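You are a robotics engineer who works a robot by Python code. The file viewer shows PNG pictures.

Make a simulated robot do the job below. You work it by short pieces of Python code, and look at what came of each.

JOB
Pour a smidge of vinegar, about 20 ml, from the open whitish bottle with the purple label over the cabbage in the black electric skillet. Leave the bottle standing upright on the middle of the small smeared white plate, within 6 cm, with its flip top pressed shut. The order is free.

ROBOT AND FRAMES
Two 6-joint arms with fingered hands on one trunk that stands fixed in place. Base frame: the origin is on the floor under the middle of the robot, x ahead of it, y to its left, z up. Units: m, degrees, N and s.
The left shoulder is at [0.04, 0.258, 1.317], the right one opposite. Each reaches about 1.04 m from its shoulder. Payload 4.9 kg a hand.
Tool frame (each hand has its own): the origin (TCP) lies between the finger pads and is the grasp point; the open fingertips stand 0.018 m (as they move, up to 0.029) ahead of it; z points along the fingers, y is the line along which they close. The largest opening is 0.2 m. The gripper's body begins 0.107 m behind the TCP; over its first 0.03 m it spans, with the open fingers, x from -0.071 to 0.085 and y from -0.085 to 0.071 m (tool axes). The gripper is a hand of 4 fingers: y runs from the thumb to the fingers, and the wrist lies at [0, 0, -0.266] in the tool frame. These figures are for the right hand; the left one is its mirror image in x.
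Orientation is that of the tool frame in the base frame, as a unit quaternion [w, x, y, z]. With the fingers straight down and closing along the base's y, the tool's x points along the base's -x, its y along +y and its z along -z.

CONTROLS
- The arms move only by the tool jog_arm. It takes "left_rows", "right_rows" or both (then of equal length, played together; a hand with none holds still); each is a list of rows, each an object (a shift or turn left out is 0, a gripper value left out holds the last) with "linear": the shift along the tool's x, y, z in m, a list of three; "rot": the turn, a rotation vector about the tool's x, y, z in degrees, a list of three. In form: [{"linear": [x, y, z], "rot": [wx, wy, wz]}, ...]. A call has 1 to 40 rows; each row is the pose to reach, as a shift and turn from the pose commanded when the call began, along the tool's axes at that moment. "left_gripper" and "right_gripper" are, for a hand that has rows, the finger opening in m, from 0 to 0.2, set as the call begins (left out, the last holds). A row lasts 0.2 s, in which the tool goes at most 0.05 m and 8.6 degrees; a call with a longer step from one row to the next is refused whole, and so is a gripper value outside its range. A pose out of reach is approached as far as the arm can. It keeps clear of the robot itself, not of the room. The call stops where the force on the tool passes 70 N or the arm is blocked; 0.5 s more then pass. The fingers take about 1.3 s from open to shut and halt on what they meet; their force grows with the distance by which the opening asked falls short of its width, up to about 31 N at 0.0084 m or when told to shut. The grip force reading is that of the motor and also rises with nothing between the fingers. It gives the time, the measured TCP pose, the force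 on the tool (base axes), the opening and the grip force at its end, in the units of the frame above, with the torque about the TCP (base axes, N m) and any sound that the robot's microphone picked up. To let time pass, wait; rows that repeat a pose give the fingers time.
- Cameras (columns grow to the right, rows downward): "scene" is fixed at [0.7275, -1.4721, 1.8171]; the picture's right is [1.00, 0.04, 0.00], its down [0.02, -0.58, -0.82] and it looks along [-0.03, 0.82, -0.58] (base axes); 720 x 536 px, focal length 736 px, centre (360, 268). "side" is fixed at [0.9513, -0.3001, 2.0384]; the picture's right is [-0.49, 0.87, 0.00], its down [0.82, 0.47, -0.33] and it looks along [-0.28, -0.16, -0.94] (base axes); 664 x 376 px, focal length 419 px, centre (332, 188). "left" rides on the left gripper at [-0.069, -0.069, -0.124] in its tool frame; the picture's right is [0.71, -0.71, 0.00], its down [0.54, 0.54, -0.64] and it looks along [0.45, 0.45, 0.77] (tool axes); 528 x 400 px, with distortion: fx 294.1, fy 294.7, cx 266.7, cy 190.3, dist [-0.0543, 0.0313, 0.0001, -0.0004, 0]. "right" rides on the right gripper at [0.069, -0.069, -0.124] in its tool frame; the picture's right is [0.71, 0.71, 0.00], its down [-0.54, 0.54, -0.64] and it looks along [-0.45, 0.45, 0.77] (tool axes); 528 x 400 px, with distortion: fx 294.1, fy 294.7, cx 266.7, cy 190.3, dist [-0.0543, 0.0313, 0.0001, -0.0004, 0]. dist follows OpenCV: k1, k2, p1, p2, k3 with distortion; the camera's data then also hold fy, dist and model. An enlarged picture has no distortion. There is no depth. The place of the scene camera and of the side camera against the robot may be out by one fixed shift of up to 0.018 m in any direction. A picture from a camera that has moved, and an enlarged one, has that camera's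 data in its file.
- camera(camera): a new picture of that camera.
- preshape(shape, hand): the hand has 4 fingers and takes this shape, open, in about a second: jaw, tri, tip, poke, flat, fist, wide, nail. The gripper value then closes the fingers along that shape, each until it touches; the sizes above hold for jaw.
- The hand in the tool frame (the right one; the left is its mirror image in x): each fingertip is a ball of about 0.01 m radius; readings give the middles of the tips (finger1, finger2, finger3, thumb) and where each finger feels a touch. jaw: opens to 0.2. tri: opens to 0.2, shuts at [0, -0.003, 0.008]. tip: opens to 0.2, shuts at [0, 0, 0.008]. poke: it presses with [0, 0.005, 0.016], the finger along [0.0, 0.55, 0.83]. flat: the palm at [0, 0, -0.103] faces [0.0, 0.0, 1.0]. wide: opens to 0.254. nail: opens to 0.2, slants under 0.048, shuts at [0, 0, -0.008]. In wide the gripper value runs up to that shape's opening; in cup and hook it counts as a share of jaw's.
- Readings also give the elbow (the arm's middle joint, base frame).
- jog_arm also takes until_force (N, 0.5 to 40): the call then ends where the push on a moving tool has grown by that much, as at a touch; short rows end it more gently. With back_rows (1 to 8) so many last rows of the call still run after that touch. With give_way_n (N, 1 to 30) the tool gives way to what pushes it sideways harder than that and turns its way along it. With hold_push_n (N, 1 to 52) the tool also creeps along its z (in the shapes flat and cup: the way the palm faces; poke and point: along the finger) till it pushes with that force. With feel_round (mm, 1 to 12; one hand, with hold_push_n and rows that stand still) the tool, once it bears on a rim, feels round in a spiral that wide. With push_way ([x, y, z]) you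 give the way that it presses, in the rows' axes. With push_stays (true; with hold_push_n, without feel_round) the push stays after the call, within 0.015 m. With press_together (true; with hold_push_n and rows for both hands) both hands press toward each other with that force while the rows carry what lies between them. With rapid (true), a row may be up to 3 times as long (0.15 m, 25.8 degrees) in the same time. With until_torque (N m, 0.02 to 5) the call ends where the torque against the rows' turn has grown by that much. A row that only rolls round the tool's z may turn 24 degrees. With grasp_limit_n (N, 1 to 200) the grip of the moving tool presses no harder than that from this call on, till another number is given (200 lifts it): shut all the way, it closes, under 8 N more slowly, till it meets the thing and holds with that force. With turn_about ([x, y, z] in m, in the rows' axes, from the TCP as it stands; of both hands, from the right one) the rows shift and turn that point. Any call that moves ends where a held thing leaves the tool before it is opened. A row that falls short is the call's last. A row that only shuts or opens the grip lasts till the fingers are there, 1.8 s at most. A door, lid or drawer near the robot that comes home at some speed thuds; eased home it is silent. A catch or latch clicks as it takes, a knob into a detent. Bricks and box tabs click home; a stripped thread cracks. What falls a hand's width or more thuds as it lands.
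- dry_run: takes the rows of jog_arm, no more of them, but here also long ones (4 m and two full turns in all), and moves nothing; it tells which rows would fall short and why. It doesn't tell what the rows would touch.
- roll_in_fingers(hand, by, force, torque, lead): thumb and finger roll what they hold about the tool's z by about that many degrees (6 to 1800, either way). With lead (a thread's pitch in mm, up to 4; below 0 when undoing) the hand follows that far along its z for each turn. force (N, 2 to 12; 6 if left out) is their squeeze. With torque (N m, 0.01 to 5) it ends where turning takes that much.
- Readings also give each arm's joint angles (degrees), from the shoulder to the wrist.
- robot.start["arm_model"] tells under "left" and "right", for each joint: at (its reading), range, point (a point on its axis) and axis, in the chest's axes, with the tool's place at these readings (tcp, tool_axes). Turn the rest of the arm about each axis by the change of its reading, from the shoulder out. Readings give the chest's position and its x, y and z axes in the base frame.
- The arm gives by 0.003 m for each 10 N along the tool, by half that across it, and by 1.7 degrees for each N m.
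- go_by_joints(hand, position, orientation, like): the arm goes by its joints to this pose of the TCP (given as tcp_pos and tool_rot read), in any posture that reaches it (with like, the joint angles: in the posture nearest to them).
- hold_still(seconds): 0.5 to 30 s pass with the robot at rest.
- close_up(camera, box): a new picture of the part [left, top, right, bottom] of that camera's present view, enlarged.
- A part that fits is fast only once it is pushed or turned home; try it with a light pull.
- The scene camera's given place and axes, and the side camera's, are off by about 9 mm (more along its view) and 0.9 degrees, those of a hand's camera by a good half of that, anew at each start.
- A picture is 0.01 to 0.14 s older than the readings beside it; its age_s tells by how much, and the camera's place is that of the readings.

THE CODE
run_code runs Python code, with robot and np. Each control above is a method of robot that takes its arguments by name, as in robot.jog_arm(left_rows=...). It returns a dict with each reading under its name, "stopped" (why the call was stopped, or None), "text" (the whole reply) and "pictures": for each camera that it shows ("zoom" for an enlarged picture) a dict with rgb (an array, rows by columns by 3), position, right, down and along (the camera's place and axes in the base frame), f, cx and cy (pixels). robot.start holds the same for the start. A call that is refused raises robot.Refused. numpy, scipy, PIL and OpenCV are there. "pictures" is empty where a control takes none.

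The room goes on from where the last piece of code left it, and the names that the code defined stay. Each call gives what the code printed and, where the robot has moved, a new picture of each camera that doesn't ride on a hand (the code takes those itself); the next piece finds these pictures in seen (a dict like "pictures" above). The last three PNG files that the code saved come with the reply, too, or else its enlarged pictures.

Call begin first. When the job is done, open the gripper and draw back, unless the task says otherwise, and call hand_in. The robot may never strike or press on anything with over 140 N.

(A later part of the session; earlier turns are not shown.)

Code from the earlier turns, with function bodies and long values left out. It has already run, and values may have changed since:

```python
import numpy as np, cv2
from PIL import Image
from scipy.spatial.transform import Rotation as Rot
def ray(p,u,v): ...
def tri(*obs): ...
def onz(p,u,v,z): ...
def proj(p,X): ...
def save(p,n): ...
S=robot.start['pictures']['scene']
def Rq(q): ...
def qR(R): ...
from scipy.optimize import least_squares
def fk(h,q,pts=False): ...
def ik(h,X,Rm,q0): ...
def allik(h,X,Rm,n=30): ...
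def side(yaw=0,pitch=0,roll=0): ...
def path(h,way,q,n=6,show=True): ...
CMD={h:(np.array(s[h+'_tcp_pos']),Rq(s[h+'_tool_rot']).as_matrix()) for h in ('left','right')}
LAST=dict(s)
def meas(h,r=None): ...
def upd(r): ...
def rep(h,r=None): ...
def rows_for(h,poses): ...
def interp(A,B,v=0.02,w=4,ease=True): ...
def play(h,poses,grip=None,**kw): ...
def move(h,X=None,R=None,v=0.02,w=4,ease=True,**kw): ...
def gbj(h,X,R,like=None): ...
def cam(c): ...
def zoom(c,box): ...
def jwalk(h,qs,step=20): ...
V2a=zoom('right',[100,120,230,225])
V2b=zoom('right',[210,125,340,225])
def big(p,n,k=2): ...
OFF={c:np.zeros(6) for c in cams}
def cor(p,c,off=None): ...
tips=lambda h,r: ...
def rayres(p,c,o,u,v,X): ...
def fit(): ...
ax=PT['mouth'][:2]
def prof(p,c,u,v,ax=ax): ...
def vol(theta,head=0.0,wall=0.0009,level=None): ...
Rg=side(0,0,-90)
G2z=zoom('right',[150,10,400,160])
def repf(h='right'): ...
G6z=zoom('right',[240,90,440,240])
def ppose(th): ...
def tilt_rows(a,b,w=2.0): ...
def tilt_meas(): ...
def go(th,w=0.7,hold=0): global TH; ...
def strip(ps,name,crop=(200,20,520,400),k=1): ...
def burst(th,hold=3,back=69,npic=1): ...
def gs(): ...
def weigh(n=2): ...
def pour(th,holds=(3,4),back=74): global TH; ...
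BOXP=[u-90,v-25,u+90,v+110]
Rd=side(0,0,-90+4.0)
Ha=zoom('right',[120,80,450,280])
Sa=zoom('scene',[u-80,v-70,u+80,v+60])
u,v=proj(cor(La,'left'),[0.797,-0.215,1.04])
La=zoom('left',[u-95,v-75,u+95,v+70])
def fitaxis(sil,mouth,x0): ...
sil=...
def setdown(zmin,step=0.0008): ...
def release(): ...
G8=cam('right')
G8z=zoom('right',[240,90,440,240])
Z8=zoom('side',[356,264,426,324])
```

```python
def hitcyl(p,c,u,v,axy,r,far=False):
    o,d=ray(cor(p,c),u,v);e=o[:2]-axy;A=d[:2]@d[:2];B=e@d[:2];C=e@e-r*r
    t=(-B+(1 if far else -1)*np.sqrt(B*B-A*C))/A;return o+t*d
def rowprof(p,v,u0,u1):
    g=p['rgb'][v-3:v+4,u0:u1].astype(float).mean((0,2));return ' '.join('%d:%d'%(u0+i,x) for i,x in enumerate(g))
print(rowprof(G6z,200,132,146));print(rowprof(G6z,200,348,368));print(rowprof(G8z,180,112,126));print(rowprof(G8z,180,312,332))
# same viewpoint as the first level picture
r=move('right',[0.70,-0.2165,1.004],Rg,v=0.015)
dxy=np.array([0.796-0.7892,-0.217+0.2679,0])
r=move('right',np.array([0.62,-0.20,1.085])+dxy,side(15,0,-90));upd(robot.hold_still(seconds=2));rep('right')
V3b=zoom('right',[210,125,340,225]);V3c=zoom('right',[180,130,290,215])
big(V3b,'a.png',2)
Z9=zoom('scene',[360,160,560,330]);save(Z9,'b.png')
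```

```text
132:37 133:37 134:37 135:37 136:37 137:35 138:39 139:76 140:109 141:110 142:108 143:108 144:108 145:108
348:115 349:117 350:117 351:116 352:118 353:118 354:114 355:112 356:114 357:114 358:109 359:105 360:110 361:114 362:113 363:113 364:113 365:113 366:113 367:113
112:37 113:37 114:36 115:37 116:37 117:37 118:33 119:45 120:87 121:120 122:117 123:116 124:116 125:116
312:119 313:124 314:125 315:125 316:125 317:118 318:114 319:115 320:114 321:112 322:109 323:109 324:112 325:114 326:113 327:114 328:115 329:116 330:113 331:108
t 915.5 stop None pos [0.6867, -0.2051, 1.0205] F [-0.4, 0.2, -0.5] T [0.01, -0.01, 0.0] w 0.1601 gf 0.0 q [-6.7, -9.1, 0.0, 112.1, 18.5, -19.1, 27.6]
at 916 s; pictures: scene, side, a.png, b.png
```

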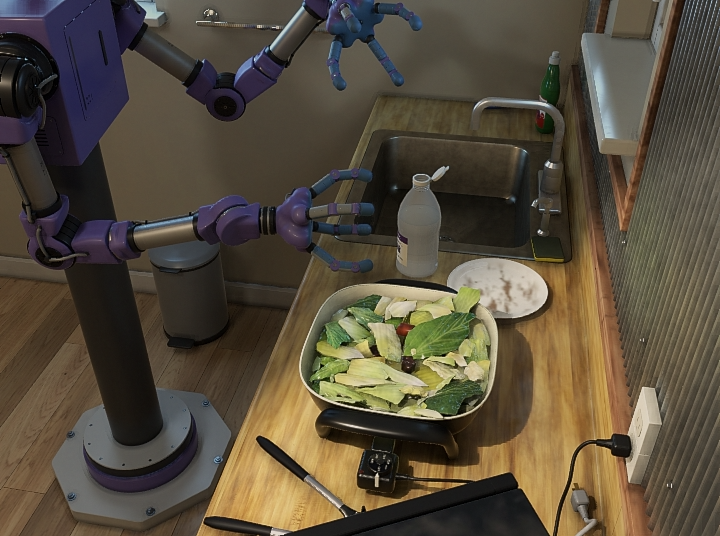

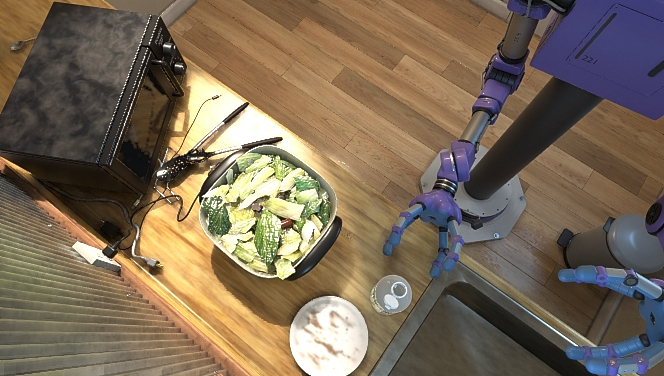

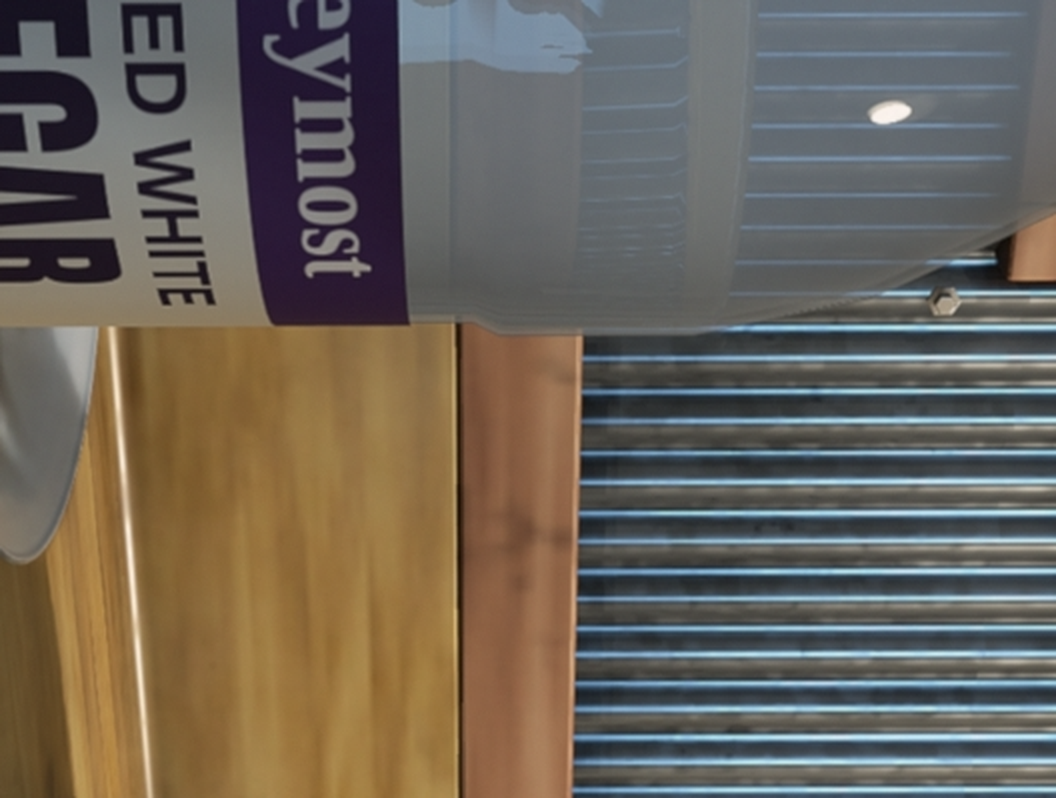

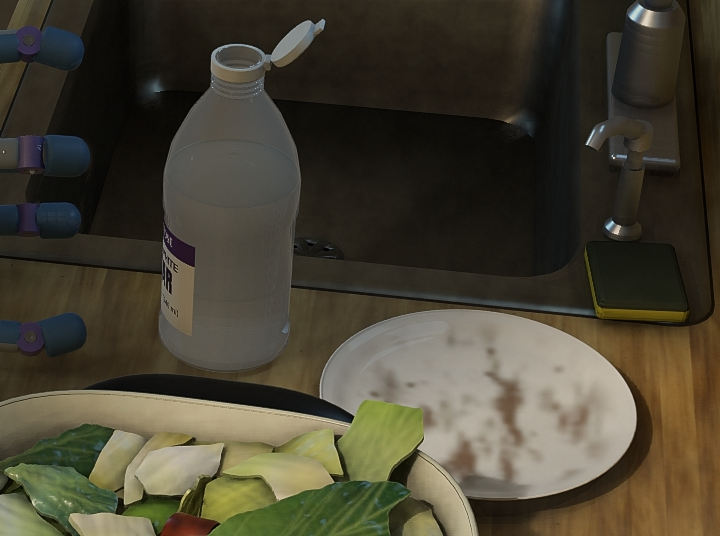

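```python
CMD['right']=meas('right')
print(robot.dry_run(right_rows=[{'linear':[0,0,0]}])['text'],tips('right',LAST))
print(robot.dry_run(right_rows=rows_for('right',[(np.array([0.62,-0.20,1.085])+dxy,side(15,0,-90))]))['text'])
_play=play
def play(h,poses,grip=None,**kw):
    r=_play(h,poses,grip,**kw)
    X,R=meas(h)
    if np.linalg.norm(X-CMD[h][0])>0.008 or Rot.from_matrix(R.T@CMD[h][1]).magnitude()>0.05:
        print('SHORT',X,CMD[h][0],[l for l in r['text'].split('\n') if not l.startswith(('left_','right_','chest'))]);CMD[h]=(X,R)
    return r
X=np.array([0.70,-0.205,1.045]);R=side(15,0,-90)
print(robot.dry_run(right_rows=rows_for('right',[(X,R)]))['text'])
```

```text
every row is in reach
right fingertips at the last pose, as now bent (base frame): [[0.692, -0.14, 1.082], [0.699, -0.267, 1.082], [0.698, -0.267, 0.955], [0.692, -0.139, 0.954]] [array([ 0.6913, -0.1409,  1.0835]), array([ 0.6986, -0.2679,  1.0839]), array([ 0.6979, -0.2685,  0.9568]), array([ 0.6919, -0.1408,  0.9559])]
right hand would fall short: row 1 (row 1: the arm would meet the robot's body; short by 0.105 m and 12.0 degrees; no clear posture reaches the last pose from here; it does with the tool turned by [-3.0, 10.0, 11.0] degrees about the base axes)
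right fingertips at the last pose, as now bent (base frame): [[0.618, -0.085, 1.147], [0.652, -0.207, 1.147], [0.651, -0.207, 1.019], [0.618, -0.084, 1.019]]
every row is in reach
right fingertips at the last pose, as now bent (base frame): [[0.691, -0.14, 1.107], [0.725, -0.263, 1.107], [0.724, -0.263, 0.979], [0.691, -0.14, 0.979]]
at 916 s; pictures: scene, side
```

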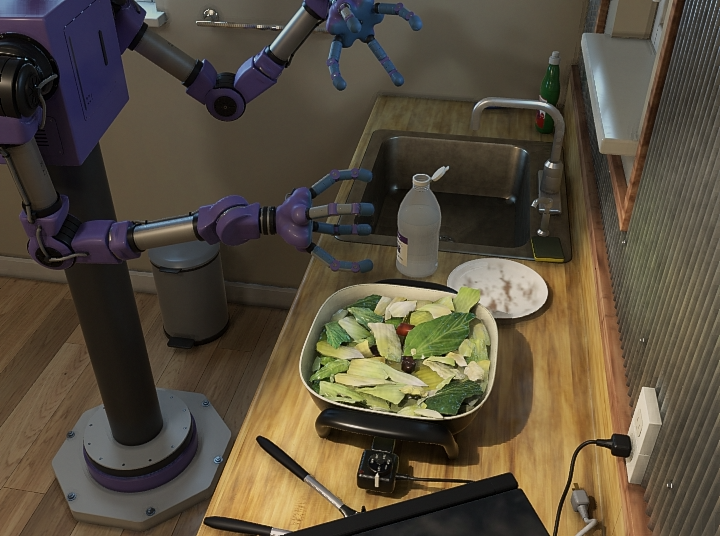

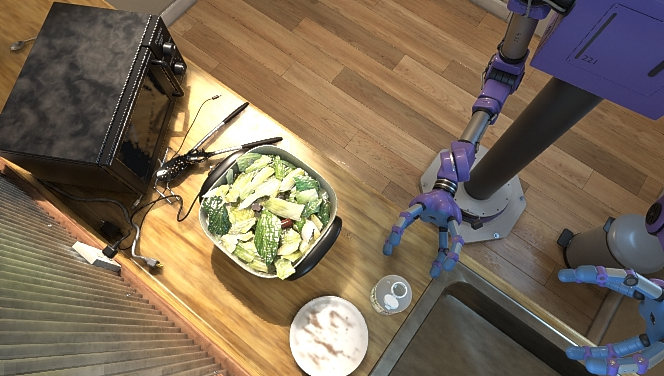

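```python
r=move('right',[0.70,-0.21,1.075],side(15,0,-90),v=0.01,w=2);upd(robot.hold_still(seconds=2));rep('right')
V4=cam('right')
mo,_=tri((cor(Z9,'scene'),238,55),(cor(Z8,'side'),383,161));print('mouth',mo,_)
ax2=mo[:2]
u0,v0=proj(cor(V4,'right'),[*ax2,1.04]);V4z=zoom('right',[u0-75,v0-60,u0+85,v0+60]);big(V4z,'a.png',2)
print('before G6',hitcyl(G6z,'right',139,200,ax,0.0417)[2],hitcyl(G6z,'right',359,200,ax,0.0415)[2])
print('after G8',hitcyl(G8z,'right',120,180,ax2,0.0417)[2],hitcyl(G8z,'right',322.5,180,ax2,0.042)[2])
print('before V2',hitcyl(V2a,'right',791/2,400/2,ax,0.0417)[2],hitcyl(V2b,'right',202/2,400/2,ax,0.0415)[2],hitcyl(V2b,'right',257/2,400/2,ax,0.0415,True)[2])
big(V2b,'b.png',2)
```

```text
t 919.8 stop None pos [0.7, -0.2077, 1.075] F [0.7, 0.0, 0.3] T [-0.01, -0.01, 0.0] w 0.1601 gf 0.1 q [-1.1, 4.3, 0.0, 114.8, 42.1, -30.9, 26.2]
mouth [ 0.7979 -0.2162  1.1271] [0.0002, 0.0002]
before G6 1.0069506734562528 1.0425924388458445
after G8 1.007648964161341 1.0409801362913915
before V2 1.0101026798087867 1.0465783453386817 1.0464874645408706
at 920 s; pictures: scene, side, a.png, b.png
```

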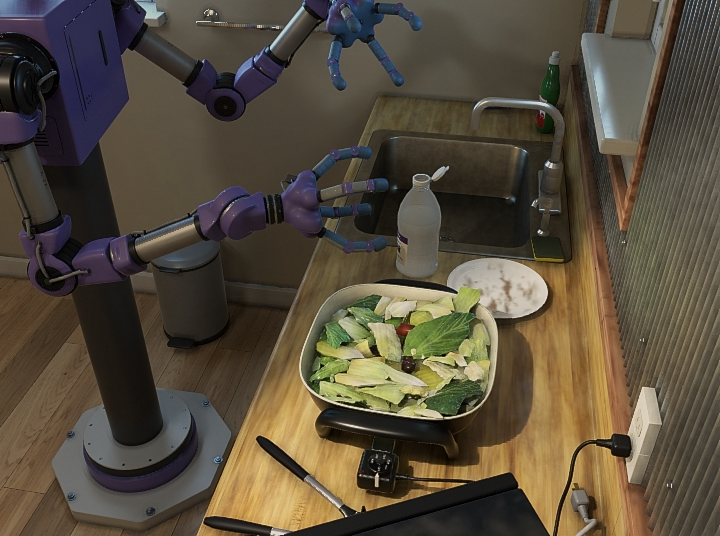

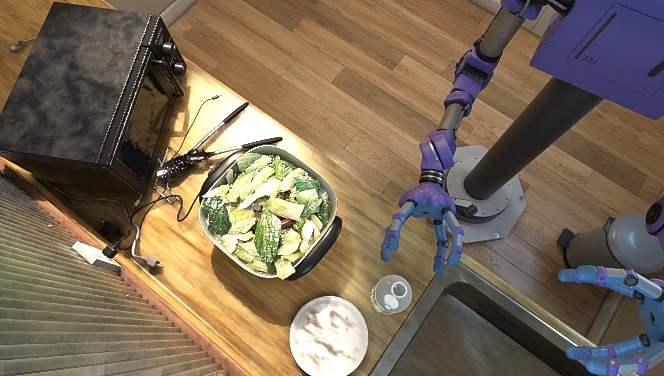

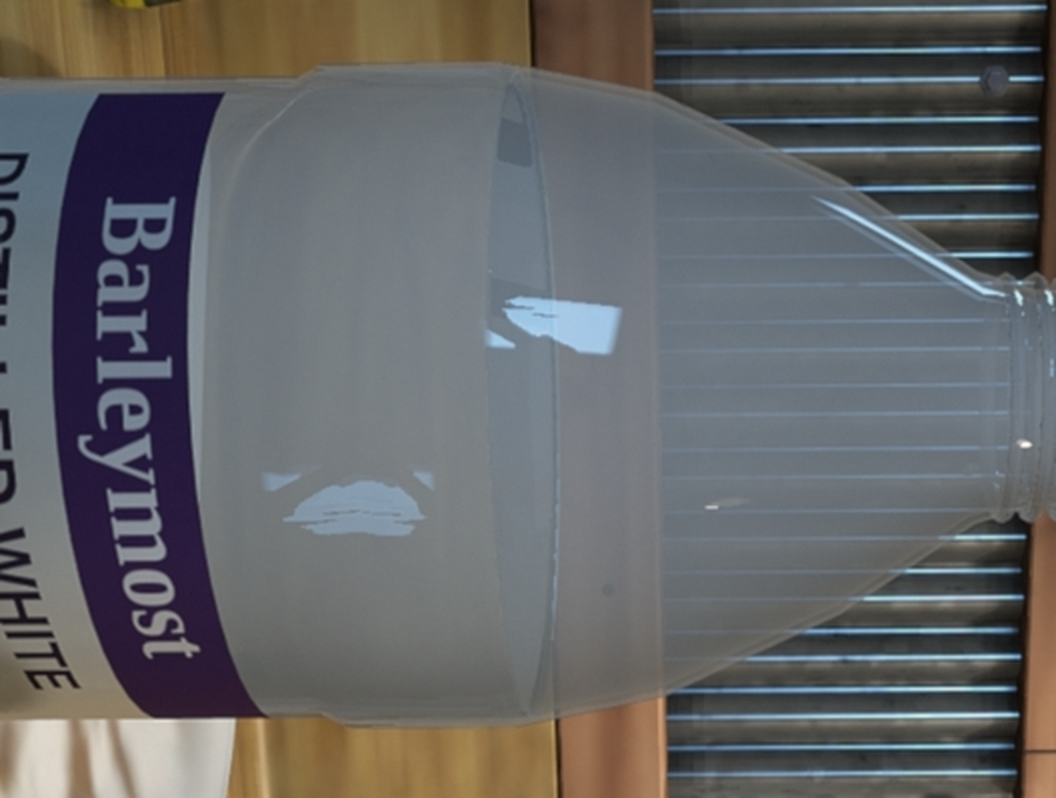

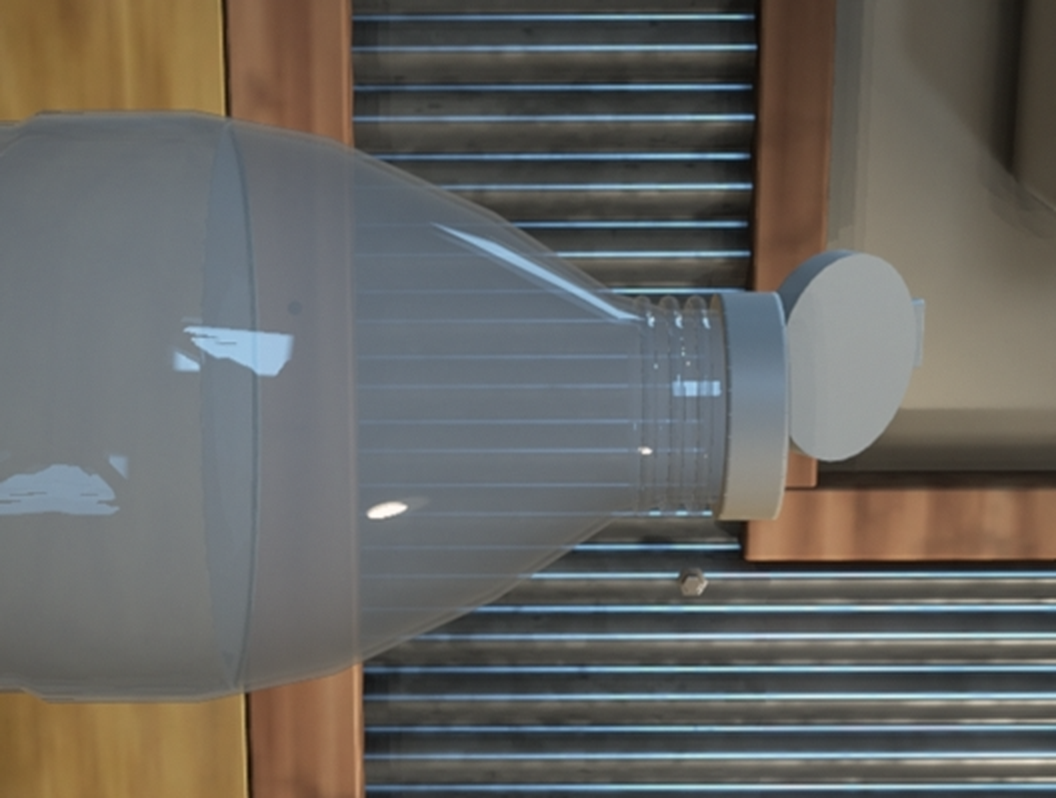

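```python
a0=hitcyl(V2a,'right',791/2,400/2,ax,0.0417)[2];n0=hitcyl(V2b,'right',202/2,400/2,ax,0.0412)[2];f0=hitcyl(V2b,'right',257/2,400/2,ax,0.0412,True)[2]
a1=hitcyl(V4z,'right',188/2,370/2,ax2,0.0417)[2];n1=hitcyl(V4z,'right',487/2,380/2,ax2,0.0417)[2];f1=hitcyl(V4z,'right',556/2,400/2,ax2,0.0417,True)[2]
print('before',a0,n0-a0,f0-a0,'after',a1,n1-a1,f1-a1)
print('band width',a0-hitcyl(V2a,'right',681/2,400/2,ax,0.0417)[2],a1-hitcyl(V4z,'right',53/2,370/2,ax2,0.0417)[2])
print('radius',prof(V4z,'right',200,65/2,ax2),prof(V4z,'right',200,728/2,ax2),prof(V2b,'right',60,112/2),prof(V2b,'right',60,700/2))
print('ml',((n0+f0)/2-a0-((n1+f1)/2-a1))*1000*5.4)
```

```text
before 1.0101026798087867 0.03644255299810184 0.03641085337854144 after 1.0103682054504906 0.03329070796310307 0.03350701452203175
band width 0.01507818060425159 0.015049725263822644
radius (0.0433, 1.0295) (0.0425, 1.0266) (0.0434, 1.0311) (0.0422, 1.0303)
ml 16.350346507072235
at 920 s; pictures: none, as the robot has not moved
```

```python
r=move('right',[0.693,-0.2175,1.003],Rg,v=0.01,w=2);rep('right')
e=[]
for i in range(3):
    r=upd(robot.hold_still(seconds=30));e.append(r['right_mean force'][2])
print('empty',e)
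G9z=zoom('right',[150,10,400,160])
G9=zoom('right',[250,40,350,150])
Image.fromarray(np.concatenate([G2z['rgb'][100:350,180:450],G9z['rgb'][100:350,180:450]],0)).resize((810,1500),Image.LANCZOS).save('a.png')
```

```text
t 922.6 stop None pos [0.6939, -0.2154, 1.0] F [-0.2, 0.6, 0.1] T [-0.01, -0.02, 0.02] w 0.1601 gf 0.1 q [-6.1, -8.8, 0.0, 108.6, 8.3, -14.3, 35.2]
empty [0.03, -0.07, -0.05]
at 1013 s; pictures: scene, side, a.png
```

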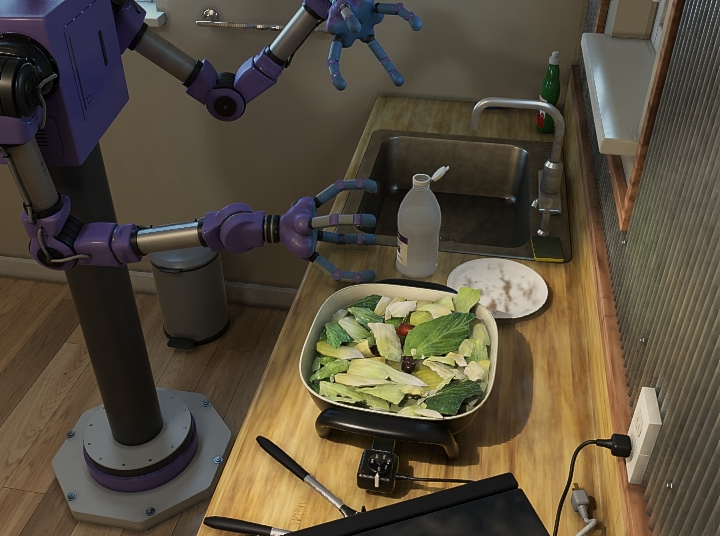

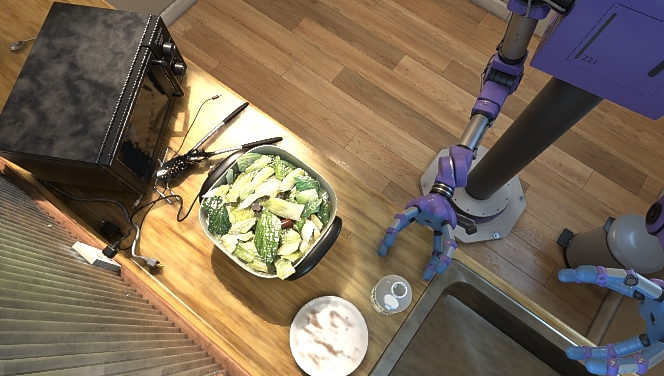

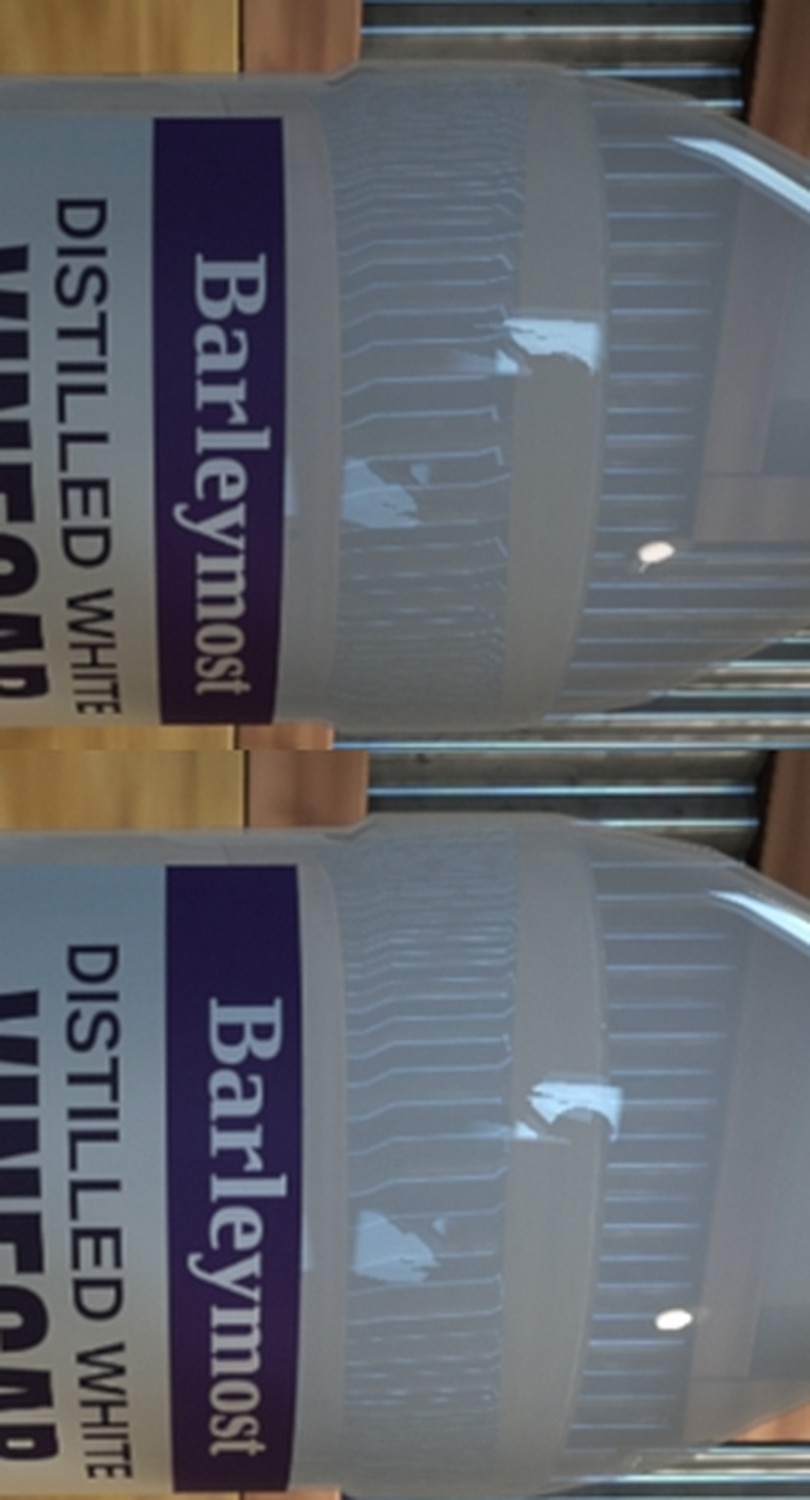

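```python
def grasp(X,lim=20):
    r=move('right',X,Rg,until_force=3);rep('right')
    if r['stopped']: return False
    r=play('right',[CMD['right']]*4,grip=0.14)
    r=play('right',[CMD['right']]*10,grip=0.0,grasp_limit_n=6);repf()
    r=play('right',[CMD['right']]*6,grip=0.0,grasp_limit_n=lim);repf();gs()
    return all(t is not None for t in LAST.get('right_touch',[None]))
ok=grasp([0.795,-0.2170,1.001]);print(ok)
if ok:
    r=move('right',CMD['right'][0]+[0,0,0.017],v=0.005);r=upd(robot.hold_still(seconds=2));repf();gs()
save(cam('right'),'a.png')
```

```text
t 1017.2 stop None pos [0.7956, -0.2167, 0.9996] F [0.2, 0.1, 0.8] T [-0.01, 0.0, 0.03] w 0.1601 gf 0.0 q [9.5, -6.0, 0.0, 91.3, -2.1, -12.1, 47.1]
t 1021.6 stop None pos [0.7957, -0.2163, 0.9998] F [0.7, 1.4, 2.0] T [0.03, -0.05, 0.03] w 0.1183 gf 5.9 q [9.5, -6.0, 0.0, 91.2, -1.9, -12.0, 47.0]
  tips [[0.0696, 0.0003, 0.0082], [-0.0013, 0.0678, 0.0083], [-0.0667, 0.0006, 0.0084], [-0.0002, -0.0701, 0.008]] touch [[0.0626, 0.0041, 0.0083], [0.004, 0.0612, 0.0078], [-0.0607, -0.0045, 0.0073], [-0.0056, -0.0643, 0.0081]] mean [0.5, 0.38, 1.02]
t 1022.9 stop None pos [0.7964, -0.2162, 1.0005] F [1.4, 0.3, 3.4] T [0.02, 0.01, -0.02] w 0.112 gf 20.4 q [9.5, -6.0, 0.0, 91.3, -2.1, -12.1, 47.1]
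  tips [[0.066, -0.001, 0.0079], [-0.0013, 0.0642, 0.0078], [-0.0631, 0.002, 0.0066], [0.0003, -0.0673, 0.0083]] touch [[0.0601, 0.0033, 0.0087], [0.0025, 0.0586, 0.0085], [-0.0582, -0.0017, 0.0067], [-0.0048, -0.0618, 0.0084]] mean [1.38, 0.63, 2.49]
   grip w 0.112 up [ 46.  44. -43. -47.] left [ 47. -46. -46.  48.] lag -0.2
True
t 1026.6 stop None pos [0.7963, -0.2168, 1.015] F [-0.6, 0.0, -7.4] T [0.01, 0.05, -0.02] w 0.1119 gf 20.0 q [9.7, -6.2, 0.0, 93.4, -0.8, -14.9, 46.9]
  tips [[0.0653, -0.0022, 0.0074], [-0.0019, 0.0624, 0.0062], [-0.0638, -0.0006, 0.0082], [0.0003, -0.0673, 0.0083]] touch [[0.059, 0.0016, 0.0077], [0.0007, 0.0566, 0.0063], [-0.0591, -0.0051, 0.0072], [-0.0045, -0.0623, 0.0079]] mean [-0.08, 0.03, -7.59]
   grip w 0.1119 up [ 45.  43. -46. -47.] left [ 48. -45. -45.  48.] lag -0.3
at 1027 s; pictures: scene, side, a.png
```

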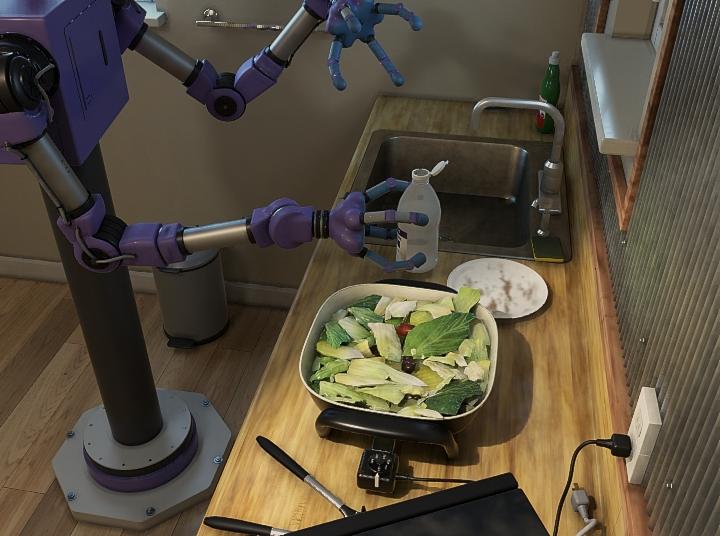

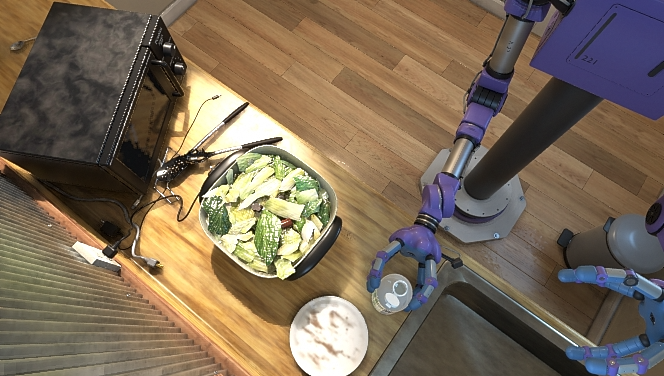

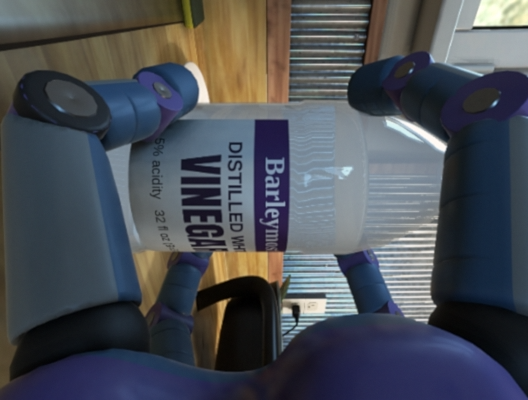

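```python
r=move('right',[0.79,-0.22,1.12],v=0.015);r=move('right',*ppose(0),v=0.02);upd(robot.hold_still(seconds=3));gs()
C0=zoom('right',[240,90,440,240])
TH=0;go(50,w=2.5);go(71,w=2.0);upd(robot.hold_still(seconds=1.5));gs()
o,d=burst(75.3,back=71);gs()
strip(o,'a.png',(200,100,520,536),2);save(d,'b.png')
```

```text
grip w 0.1116 up [ 45.  43. -46. -47.] left [ 46. -46. -45.  48.] lag -1.0
   grip w 0.1042 up [ 37.  41. -42. -42.] left [ 46. -48. -51.  42.] lag 2.5
cmd 75.3 meas 75.41 times 1048.7 1050.7 1052.2 []
   grip w 0.1038 up [ 37.  41. -42. -42.] left [ 46. -48. -51.  42.] lag 2.5
at 1052 s; pictures: scene, side, a.png, b.png
```

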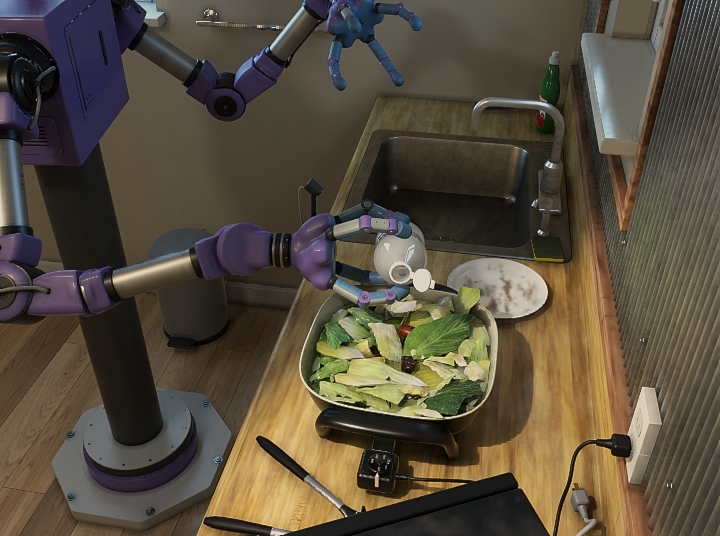

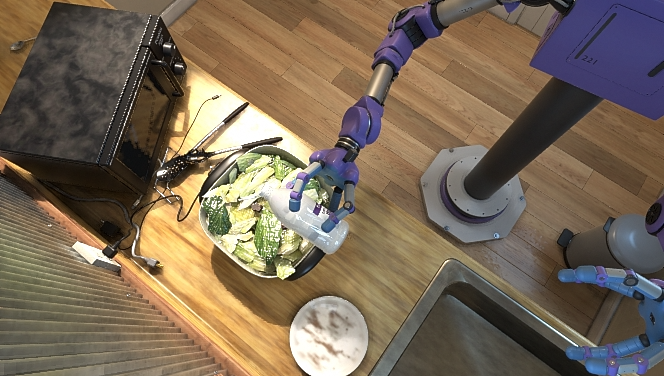

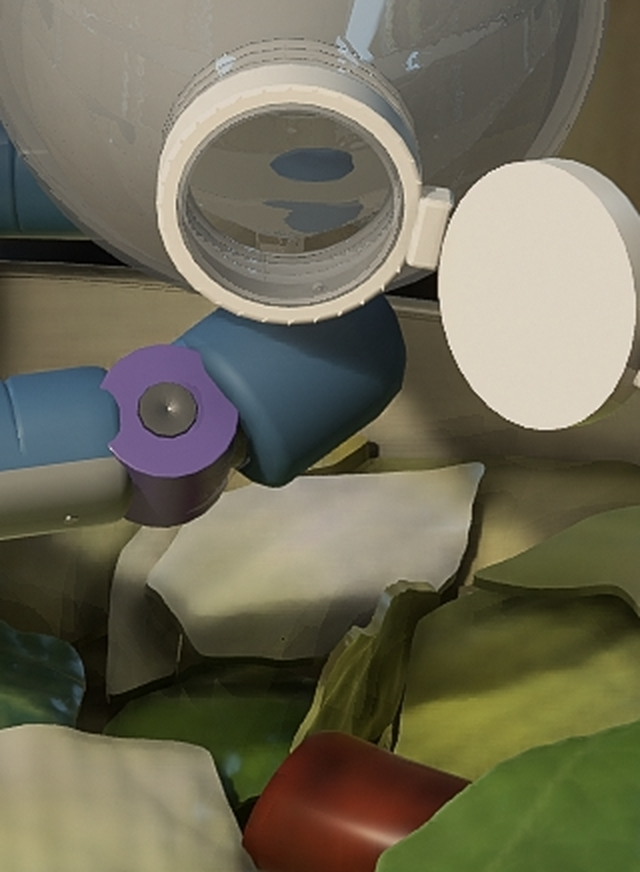

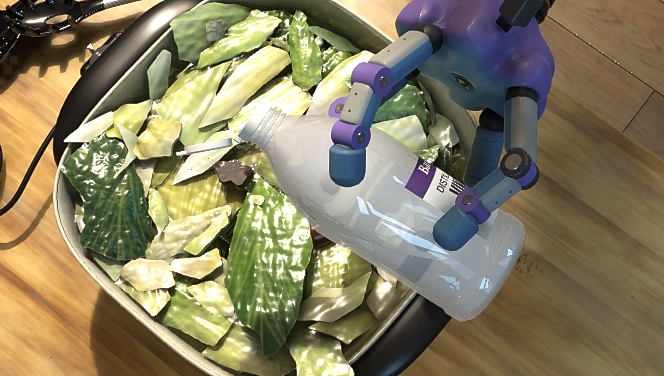

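```python
ps=[]
for th in (77.6,78.5):
    o,d=burst(th,hold=2,back=73);gs();ps+=o
strip(ps,'a.png',(230,120,490,536),2)
```

```text
cmd 77.6 meas 77.69 times 1052.2 1056.9 1058.8 []
   grip w 0.1035 up [ 37.  41. -42. -42.] left [ 46. -48. -51.  42.] lag 2.5
cmd 78.5 meas 78.54 times 1058.8 1061.0 1062.8 []
   grip w 0.1038 up [ 37.  40. -42. -42.] left [ 45. -48. -51.  42.] lag 2.3
at 1063 s; pictures: scene, side, a.png
```

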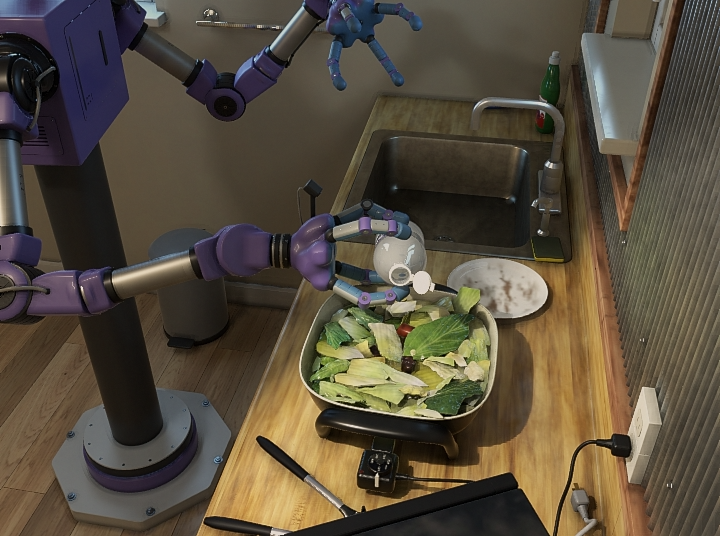

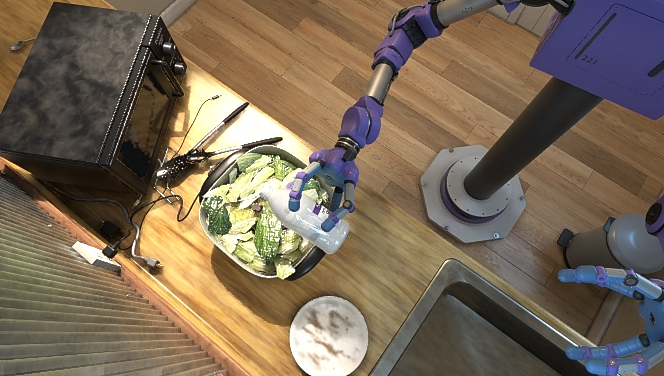

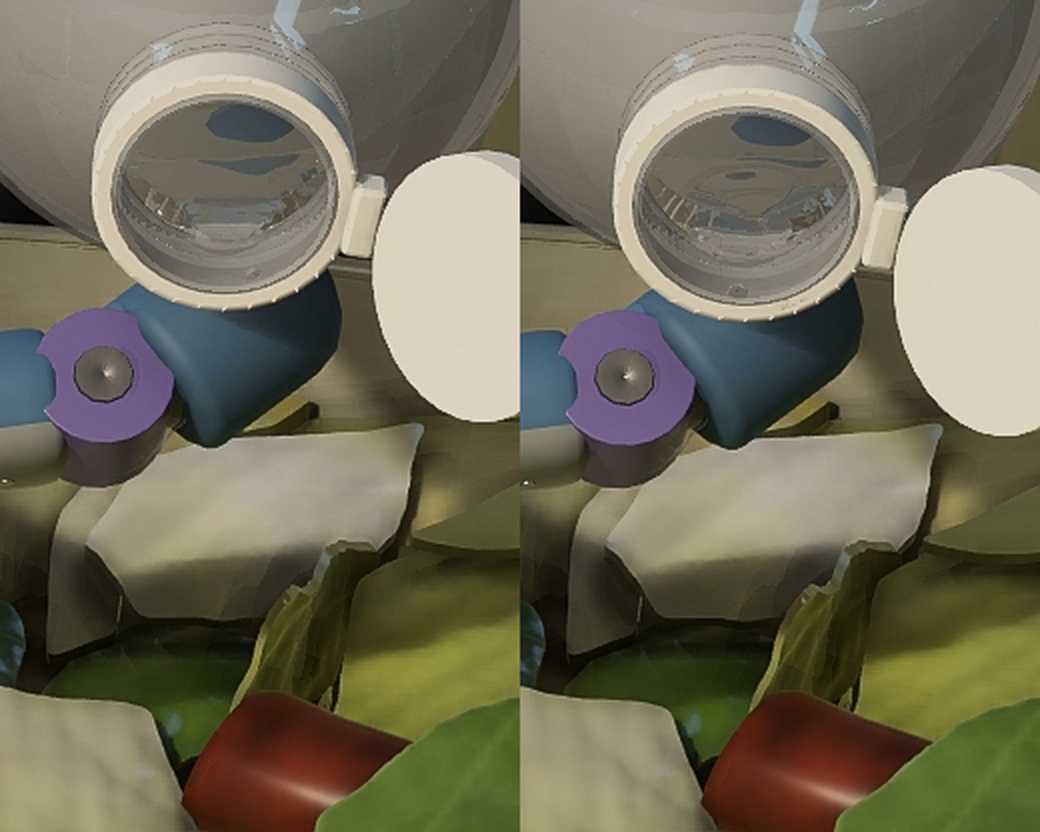

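```python
t0=LAST['t'];o=[]
r=go(79.7,w=1.2,hold=2);o.append(zoom('scene',BOXP));print(r['t']-t0,tilt_meas())
r=play('right',[ppose(79.7)]*4);o.append(zoom('scene',BOXP));print(r['t']-t0,tilt_meas())
r=go(74,w=2.0);print(r['t']-t0);gs()
strip(o,'a.png',(220,20,500,420),2)
```

```text
5.2999999999999545 79.81923003562949
6.5 79.81923003562949
8.0
   grip w 0.1035 up [ 37.  39. -42. -42.] left [ 45. -48. -51.  41.] lag 2.8
at 1071 s; pictures: scene, side, a.png
```

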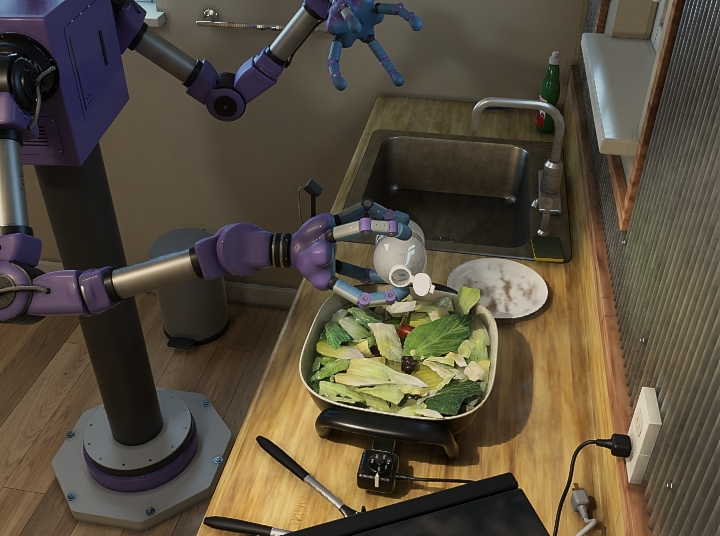

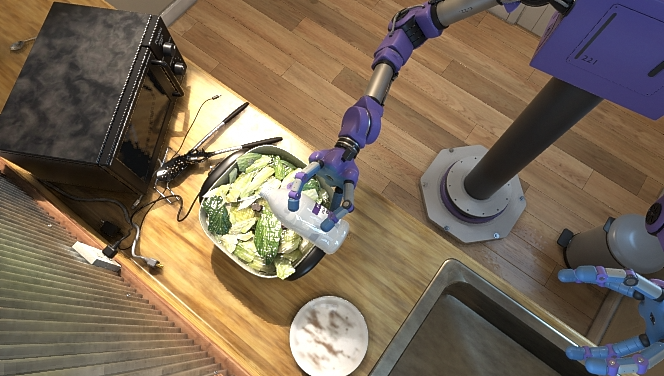

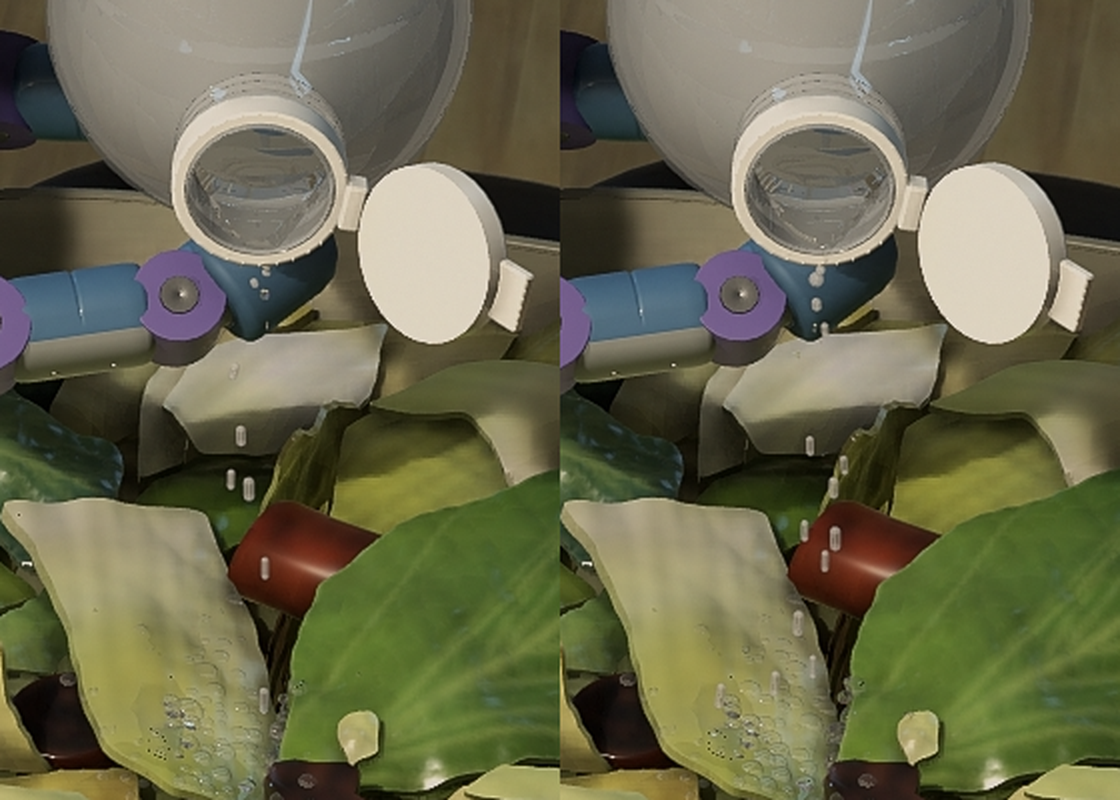

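```python
go(0,w=3.0);upd(robot.hold_still(seconds=1));lag=gs()
r=move('right',[0.79,-0.23,1.15],v=0.02)
Rd=side(0,0,-90+3.0)
r=move('right',[0.795,-0.215,1.03],Rd,v=0.012,w=1.5);upd(robot.hold_still(seconds=1.5));gs();rep('right')
Ha=zoom('right',[120,80,450,280]);big(Ha,'a.png',2)
u,v=proj(cor(S,'scene'),[0.797,-0.215,1.04]);Sa=zoom('scene',[u-80,v-70,u+80,v+60]);save(Sa,'b.png')
La=cam('left');u,v=proj(cor(La,'left'),[0.797,-0.215,1.04]);La=zoom('left',[u-95,v-75,u+95,v+70]);big(La,'c.png',2)
```

```text
Traceback (most recent call last):
  File "code68", line 2, in <module>
    go(0,w=3.0);upd(robot.hold_still(seconds=1));lag=gs()
    ~~^^^^^^^^^
  File "code40", line 5, in go
    r=play('right',tilt_rows(TH,th,w)+[ppose(th)]*hold);TH=th;return r
  File "code60", line 7, in play
    r=_play(h,poses,grip,**kw)
  File "code6", line 26, in play
    r=upd(robot.jog_arm(**a,**kw))
          ~~~~~~~~~~~~~^^^^^^^^^^
Refused: the controller broke the call off; the robot may have moved
at 1079 s; pictures: scene, side
```

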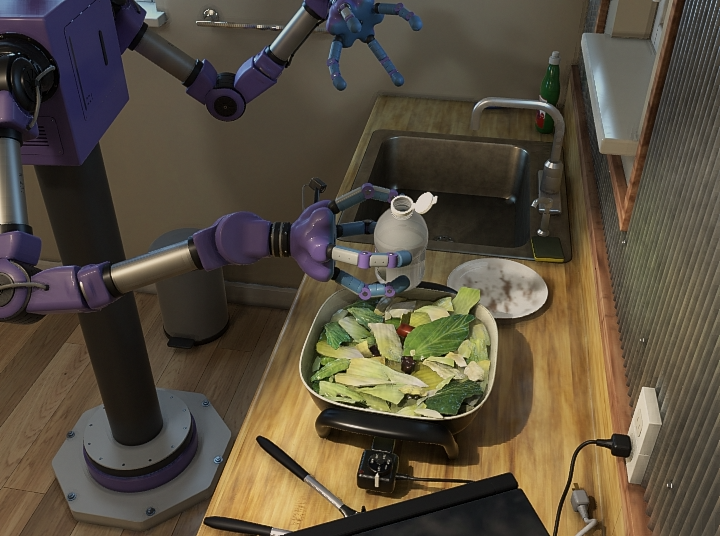

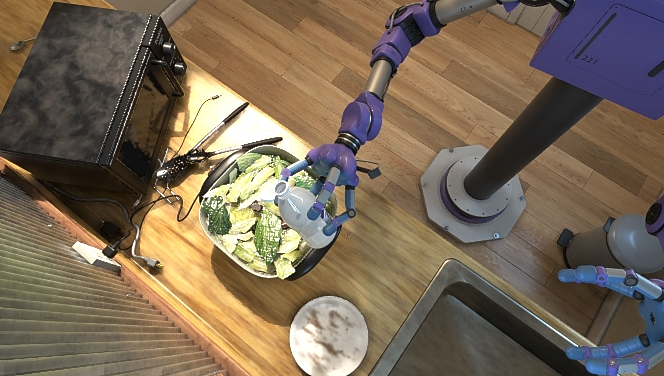

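```python
r=upd(robot.hold_still(seconds=1));print(r['text']);print('tilt',tilt_meas());gs()
print(robot.dry_run(right_rows=[{'linear':[0,0,0]}])['text'],tips('right',LAST))
save(cam('right'),'a.png')
```

```text
t: 1081.4
left_tcp_pos: [0.7051, 0.0781, 1.2675]
left_tool_rot: [0.315, 0.088, 0.802, -0.5]
left_wrist_force: [-0.4, 0.3, -0.3]
left_mean force: [-0.11, 0.0, 0.03]
left_wrist_torque: [0.01, -0.03, 0.05]
left_gripper_width: 0.1803
left_gripper_force: 0.0
left_shape: jaw
left_fingertips: [[-0.099, -0.0008, 0.008], [-0.0003, 0.099, 0.0089], [0.0991, 0.0002, 0.008], [0.0008, -0.1002, 0.0082]]
left_joint angles: [42.0, 7.9, 0.0, 97.9, 100.0, -105.0, 139.8]
left_elbow: [0.313, 0.3116, 1.065]
right_tcp_pos: [0.7548, -0.4741, 1.1483]
right_tool_rot: [0.106, 0.699, 0.103, 0.7]
right_wrist_force: [-0.5, 0.5, -7.2]
right_mean force: [0.22, -0.14, -7.55]
right_wrist_torque: [-0.08, 0.01, 0.01]
right_gripper_width: 0.1027
right_gripper_force: 20.0
right_shape: jaw
right_fingertips: [[0.0571, -0.0072, 0.0079], [-0.0058, 0.0602, 0.0063], [-0.0643, 0.0071, 0.0082], [0.0, -0.0601, 0.0073]]
right_touch: [[0.0526, -0.0023, 0.0071], [-0.0034, 0.0555, 0.0076], [-0.0598, 0.002, 0.0066], [-0.0044, -0.0552, 0.0077]]
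right_joint angles: [6.6, 44.4, 0.0, 104.1, 19.2, -22.4, 110.2]
right_elbow: [0.1025, -0.5184, 1.0553]
chest position: [0.0005, -0.0004, 1.3168]
chest axes: [[1.0, 0.0, -0.0003], [0.0, 1.0, 0.0002], [0.0003, -0.0002, 1.0]]
tilt 28.007018124273497
   grip w 0.1027 up [ 35.  38. -40. -42.] left [ 45. -47. -50.  42.] lag 2.5
every row is in reach
right fingertips at the last pose, as now bent (base frame): [[0.762, -0.451, 1.201], [0.762, -0.534, 1.16], [0.763, -0.5, 1.089], [0.762, -0.417, 1.131]] [array([ 0.7627, -0.4506,  1.2008]), array([ 0.7608, -0.5334,  1.1604]), array([ 0.763 , -0.4997,  1.0889]), array([ 0.7624, -0.4167,  1.1308])]
at 1081 s; pictures: scene, side, a.png
```

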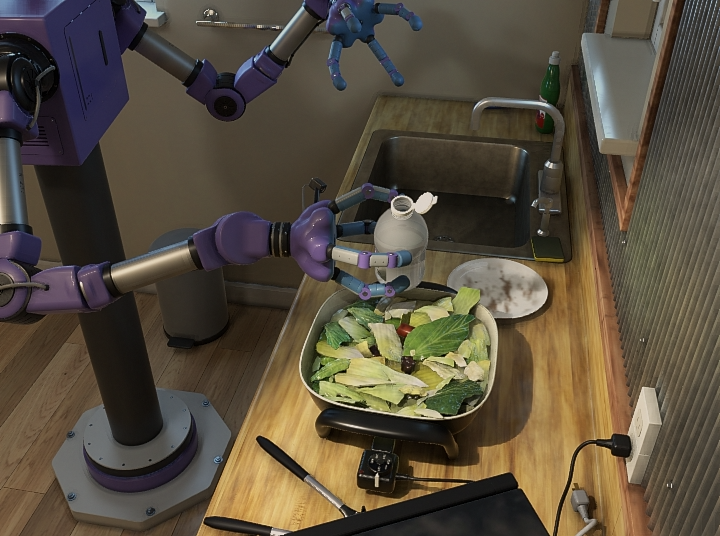

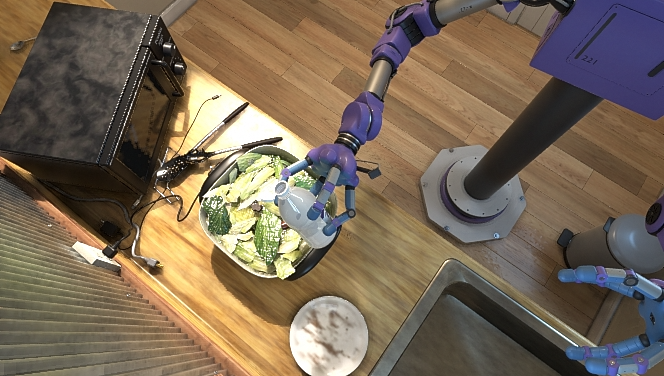

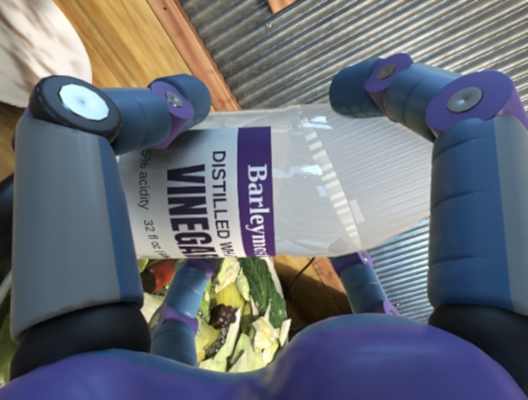

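```python
CMD['right']=meas('right')
Rd=side(0,0,-90+2.7)
r=move('right',[0.755,-0.475,1.165],Rd,w=3);rep('right')
r=move('right',[0.79,-0.23,1.15],v=0.025)
r=move('right',[0.795,-0.215,1.03],Rd,v=0.015,w=1.5);upd(robot.hold_still(seconds=1.0));gs();rep('right')
Ha=zoom('right',[120,80,450,280]);big(Ha,'a.png',2)
u,v=proj(cor(S,'scene'),[0.797,-0.215,1.04]);Sa=zoom('scene',[u-80,v-70,u+80,v+60]);save(Sa,'b.png')
La=cam('left');u,v=proj(cor(La,'left'),[0.797,-0.215,1.04]);La=zoom('left',[u-95,v-75,u+95,v+70]);big(La,'c.png',2)
```

```text
t 1084.2 stop None pos [0.7557, -0.4746, 1.1645] F [0.3, -0.5, -6.5] T [0.02, 0.03, 0.04] w 0.102 gf 20.1 q [7.4, 46.2, 0.0, 105.0, 21.7, -24.1, 85.5]
   grip w 0.1019 up [ 35.  38. -41. -42.] left [ 46. -46. -49.  42.] lag 2.6
t 1091.5 stop None pos [0.7956, -0.2142, 1.0303] F [-0.2, 0.0, -5.9] T [0.02, 0.02, 0.01] w 0.1019 gf 20.0 q [10.0, -6.6, 0.0, 95.3, 0.6, -17.7, 49.3]
at 1092 s; pictures: scene, side, a.png, b.png, c.png
```

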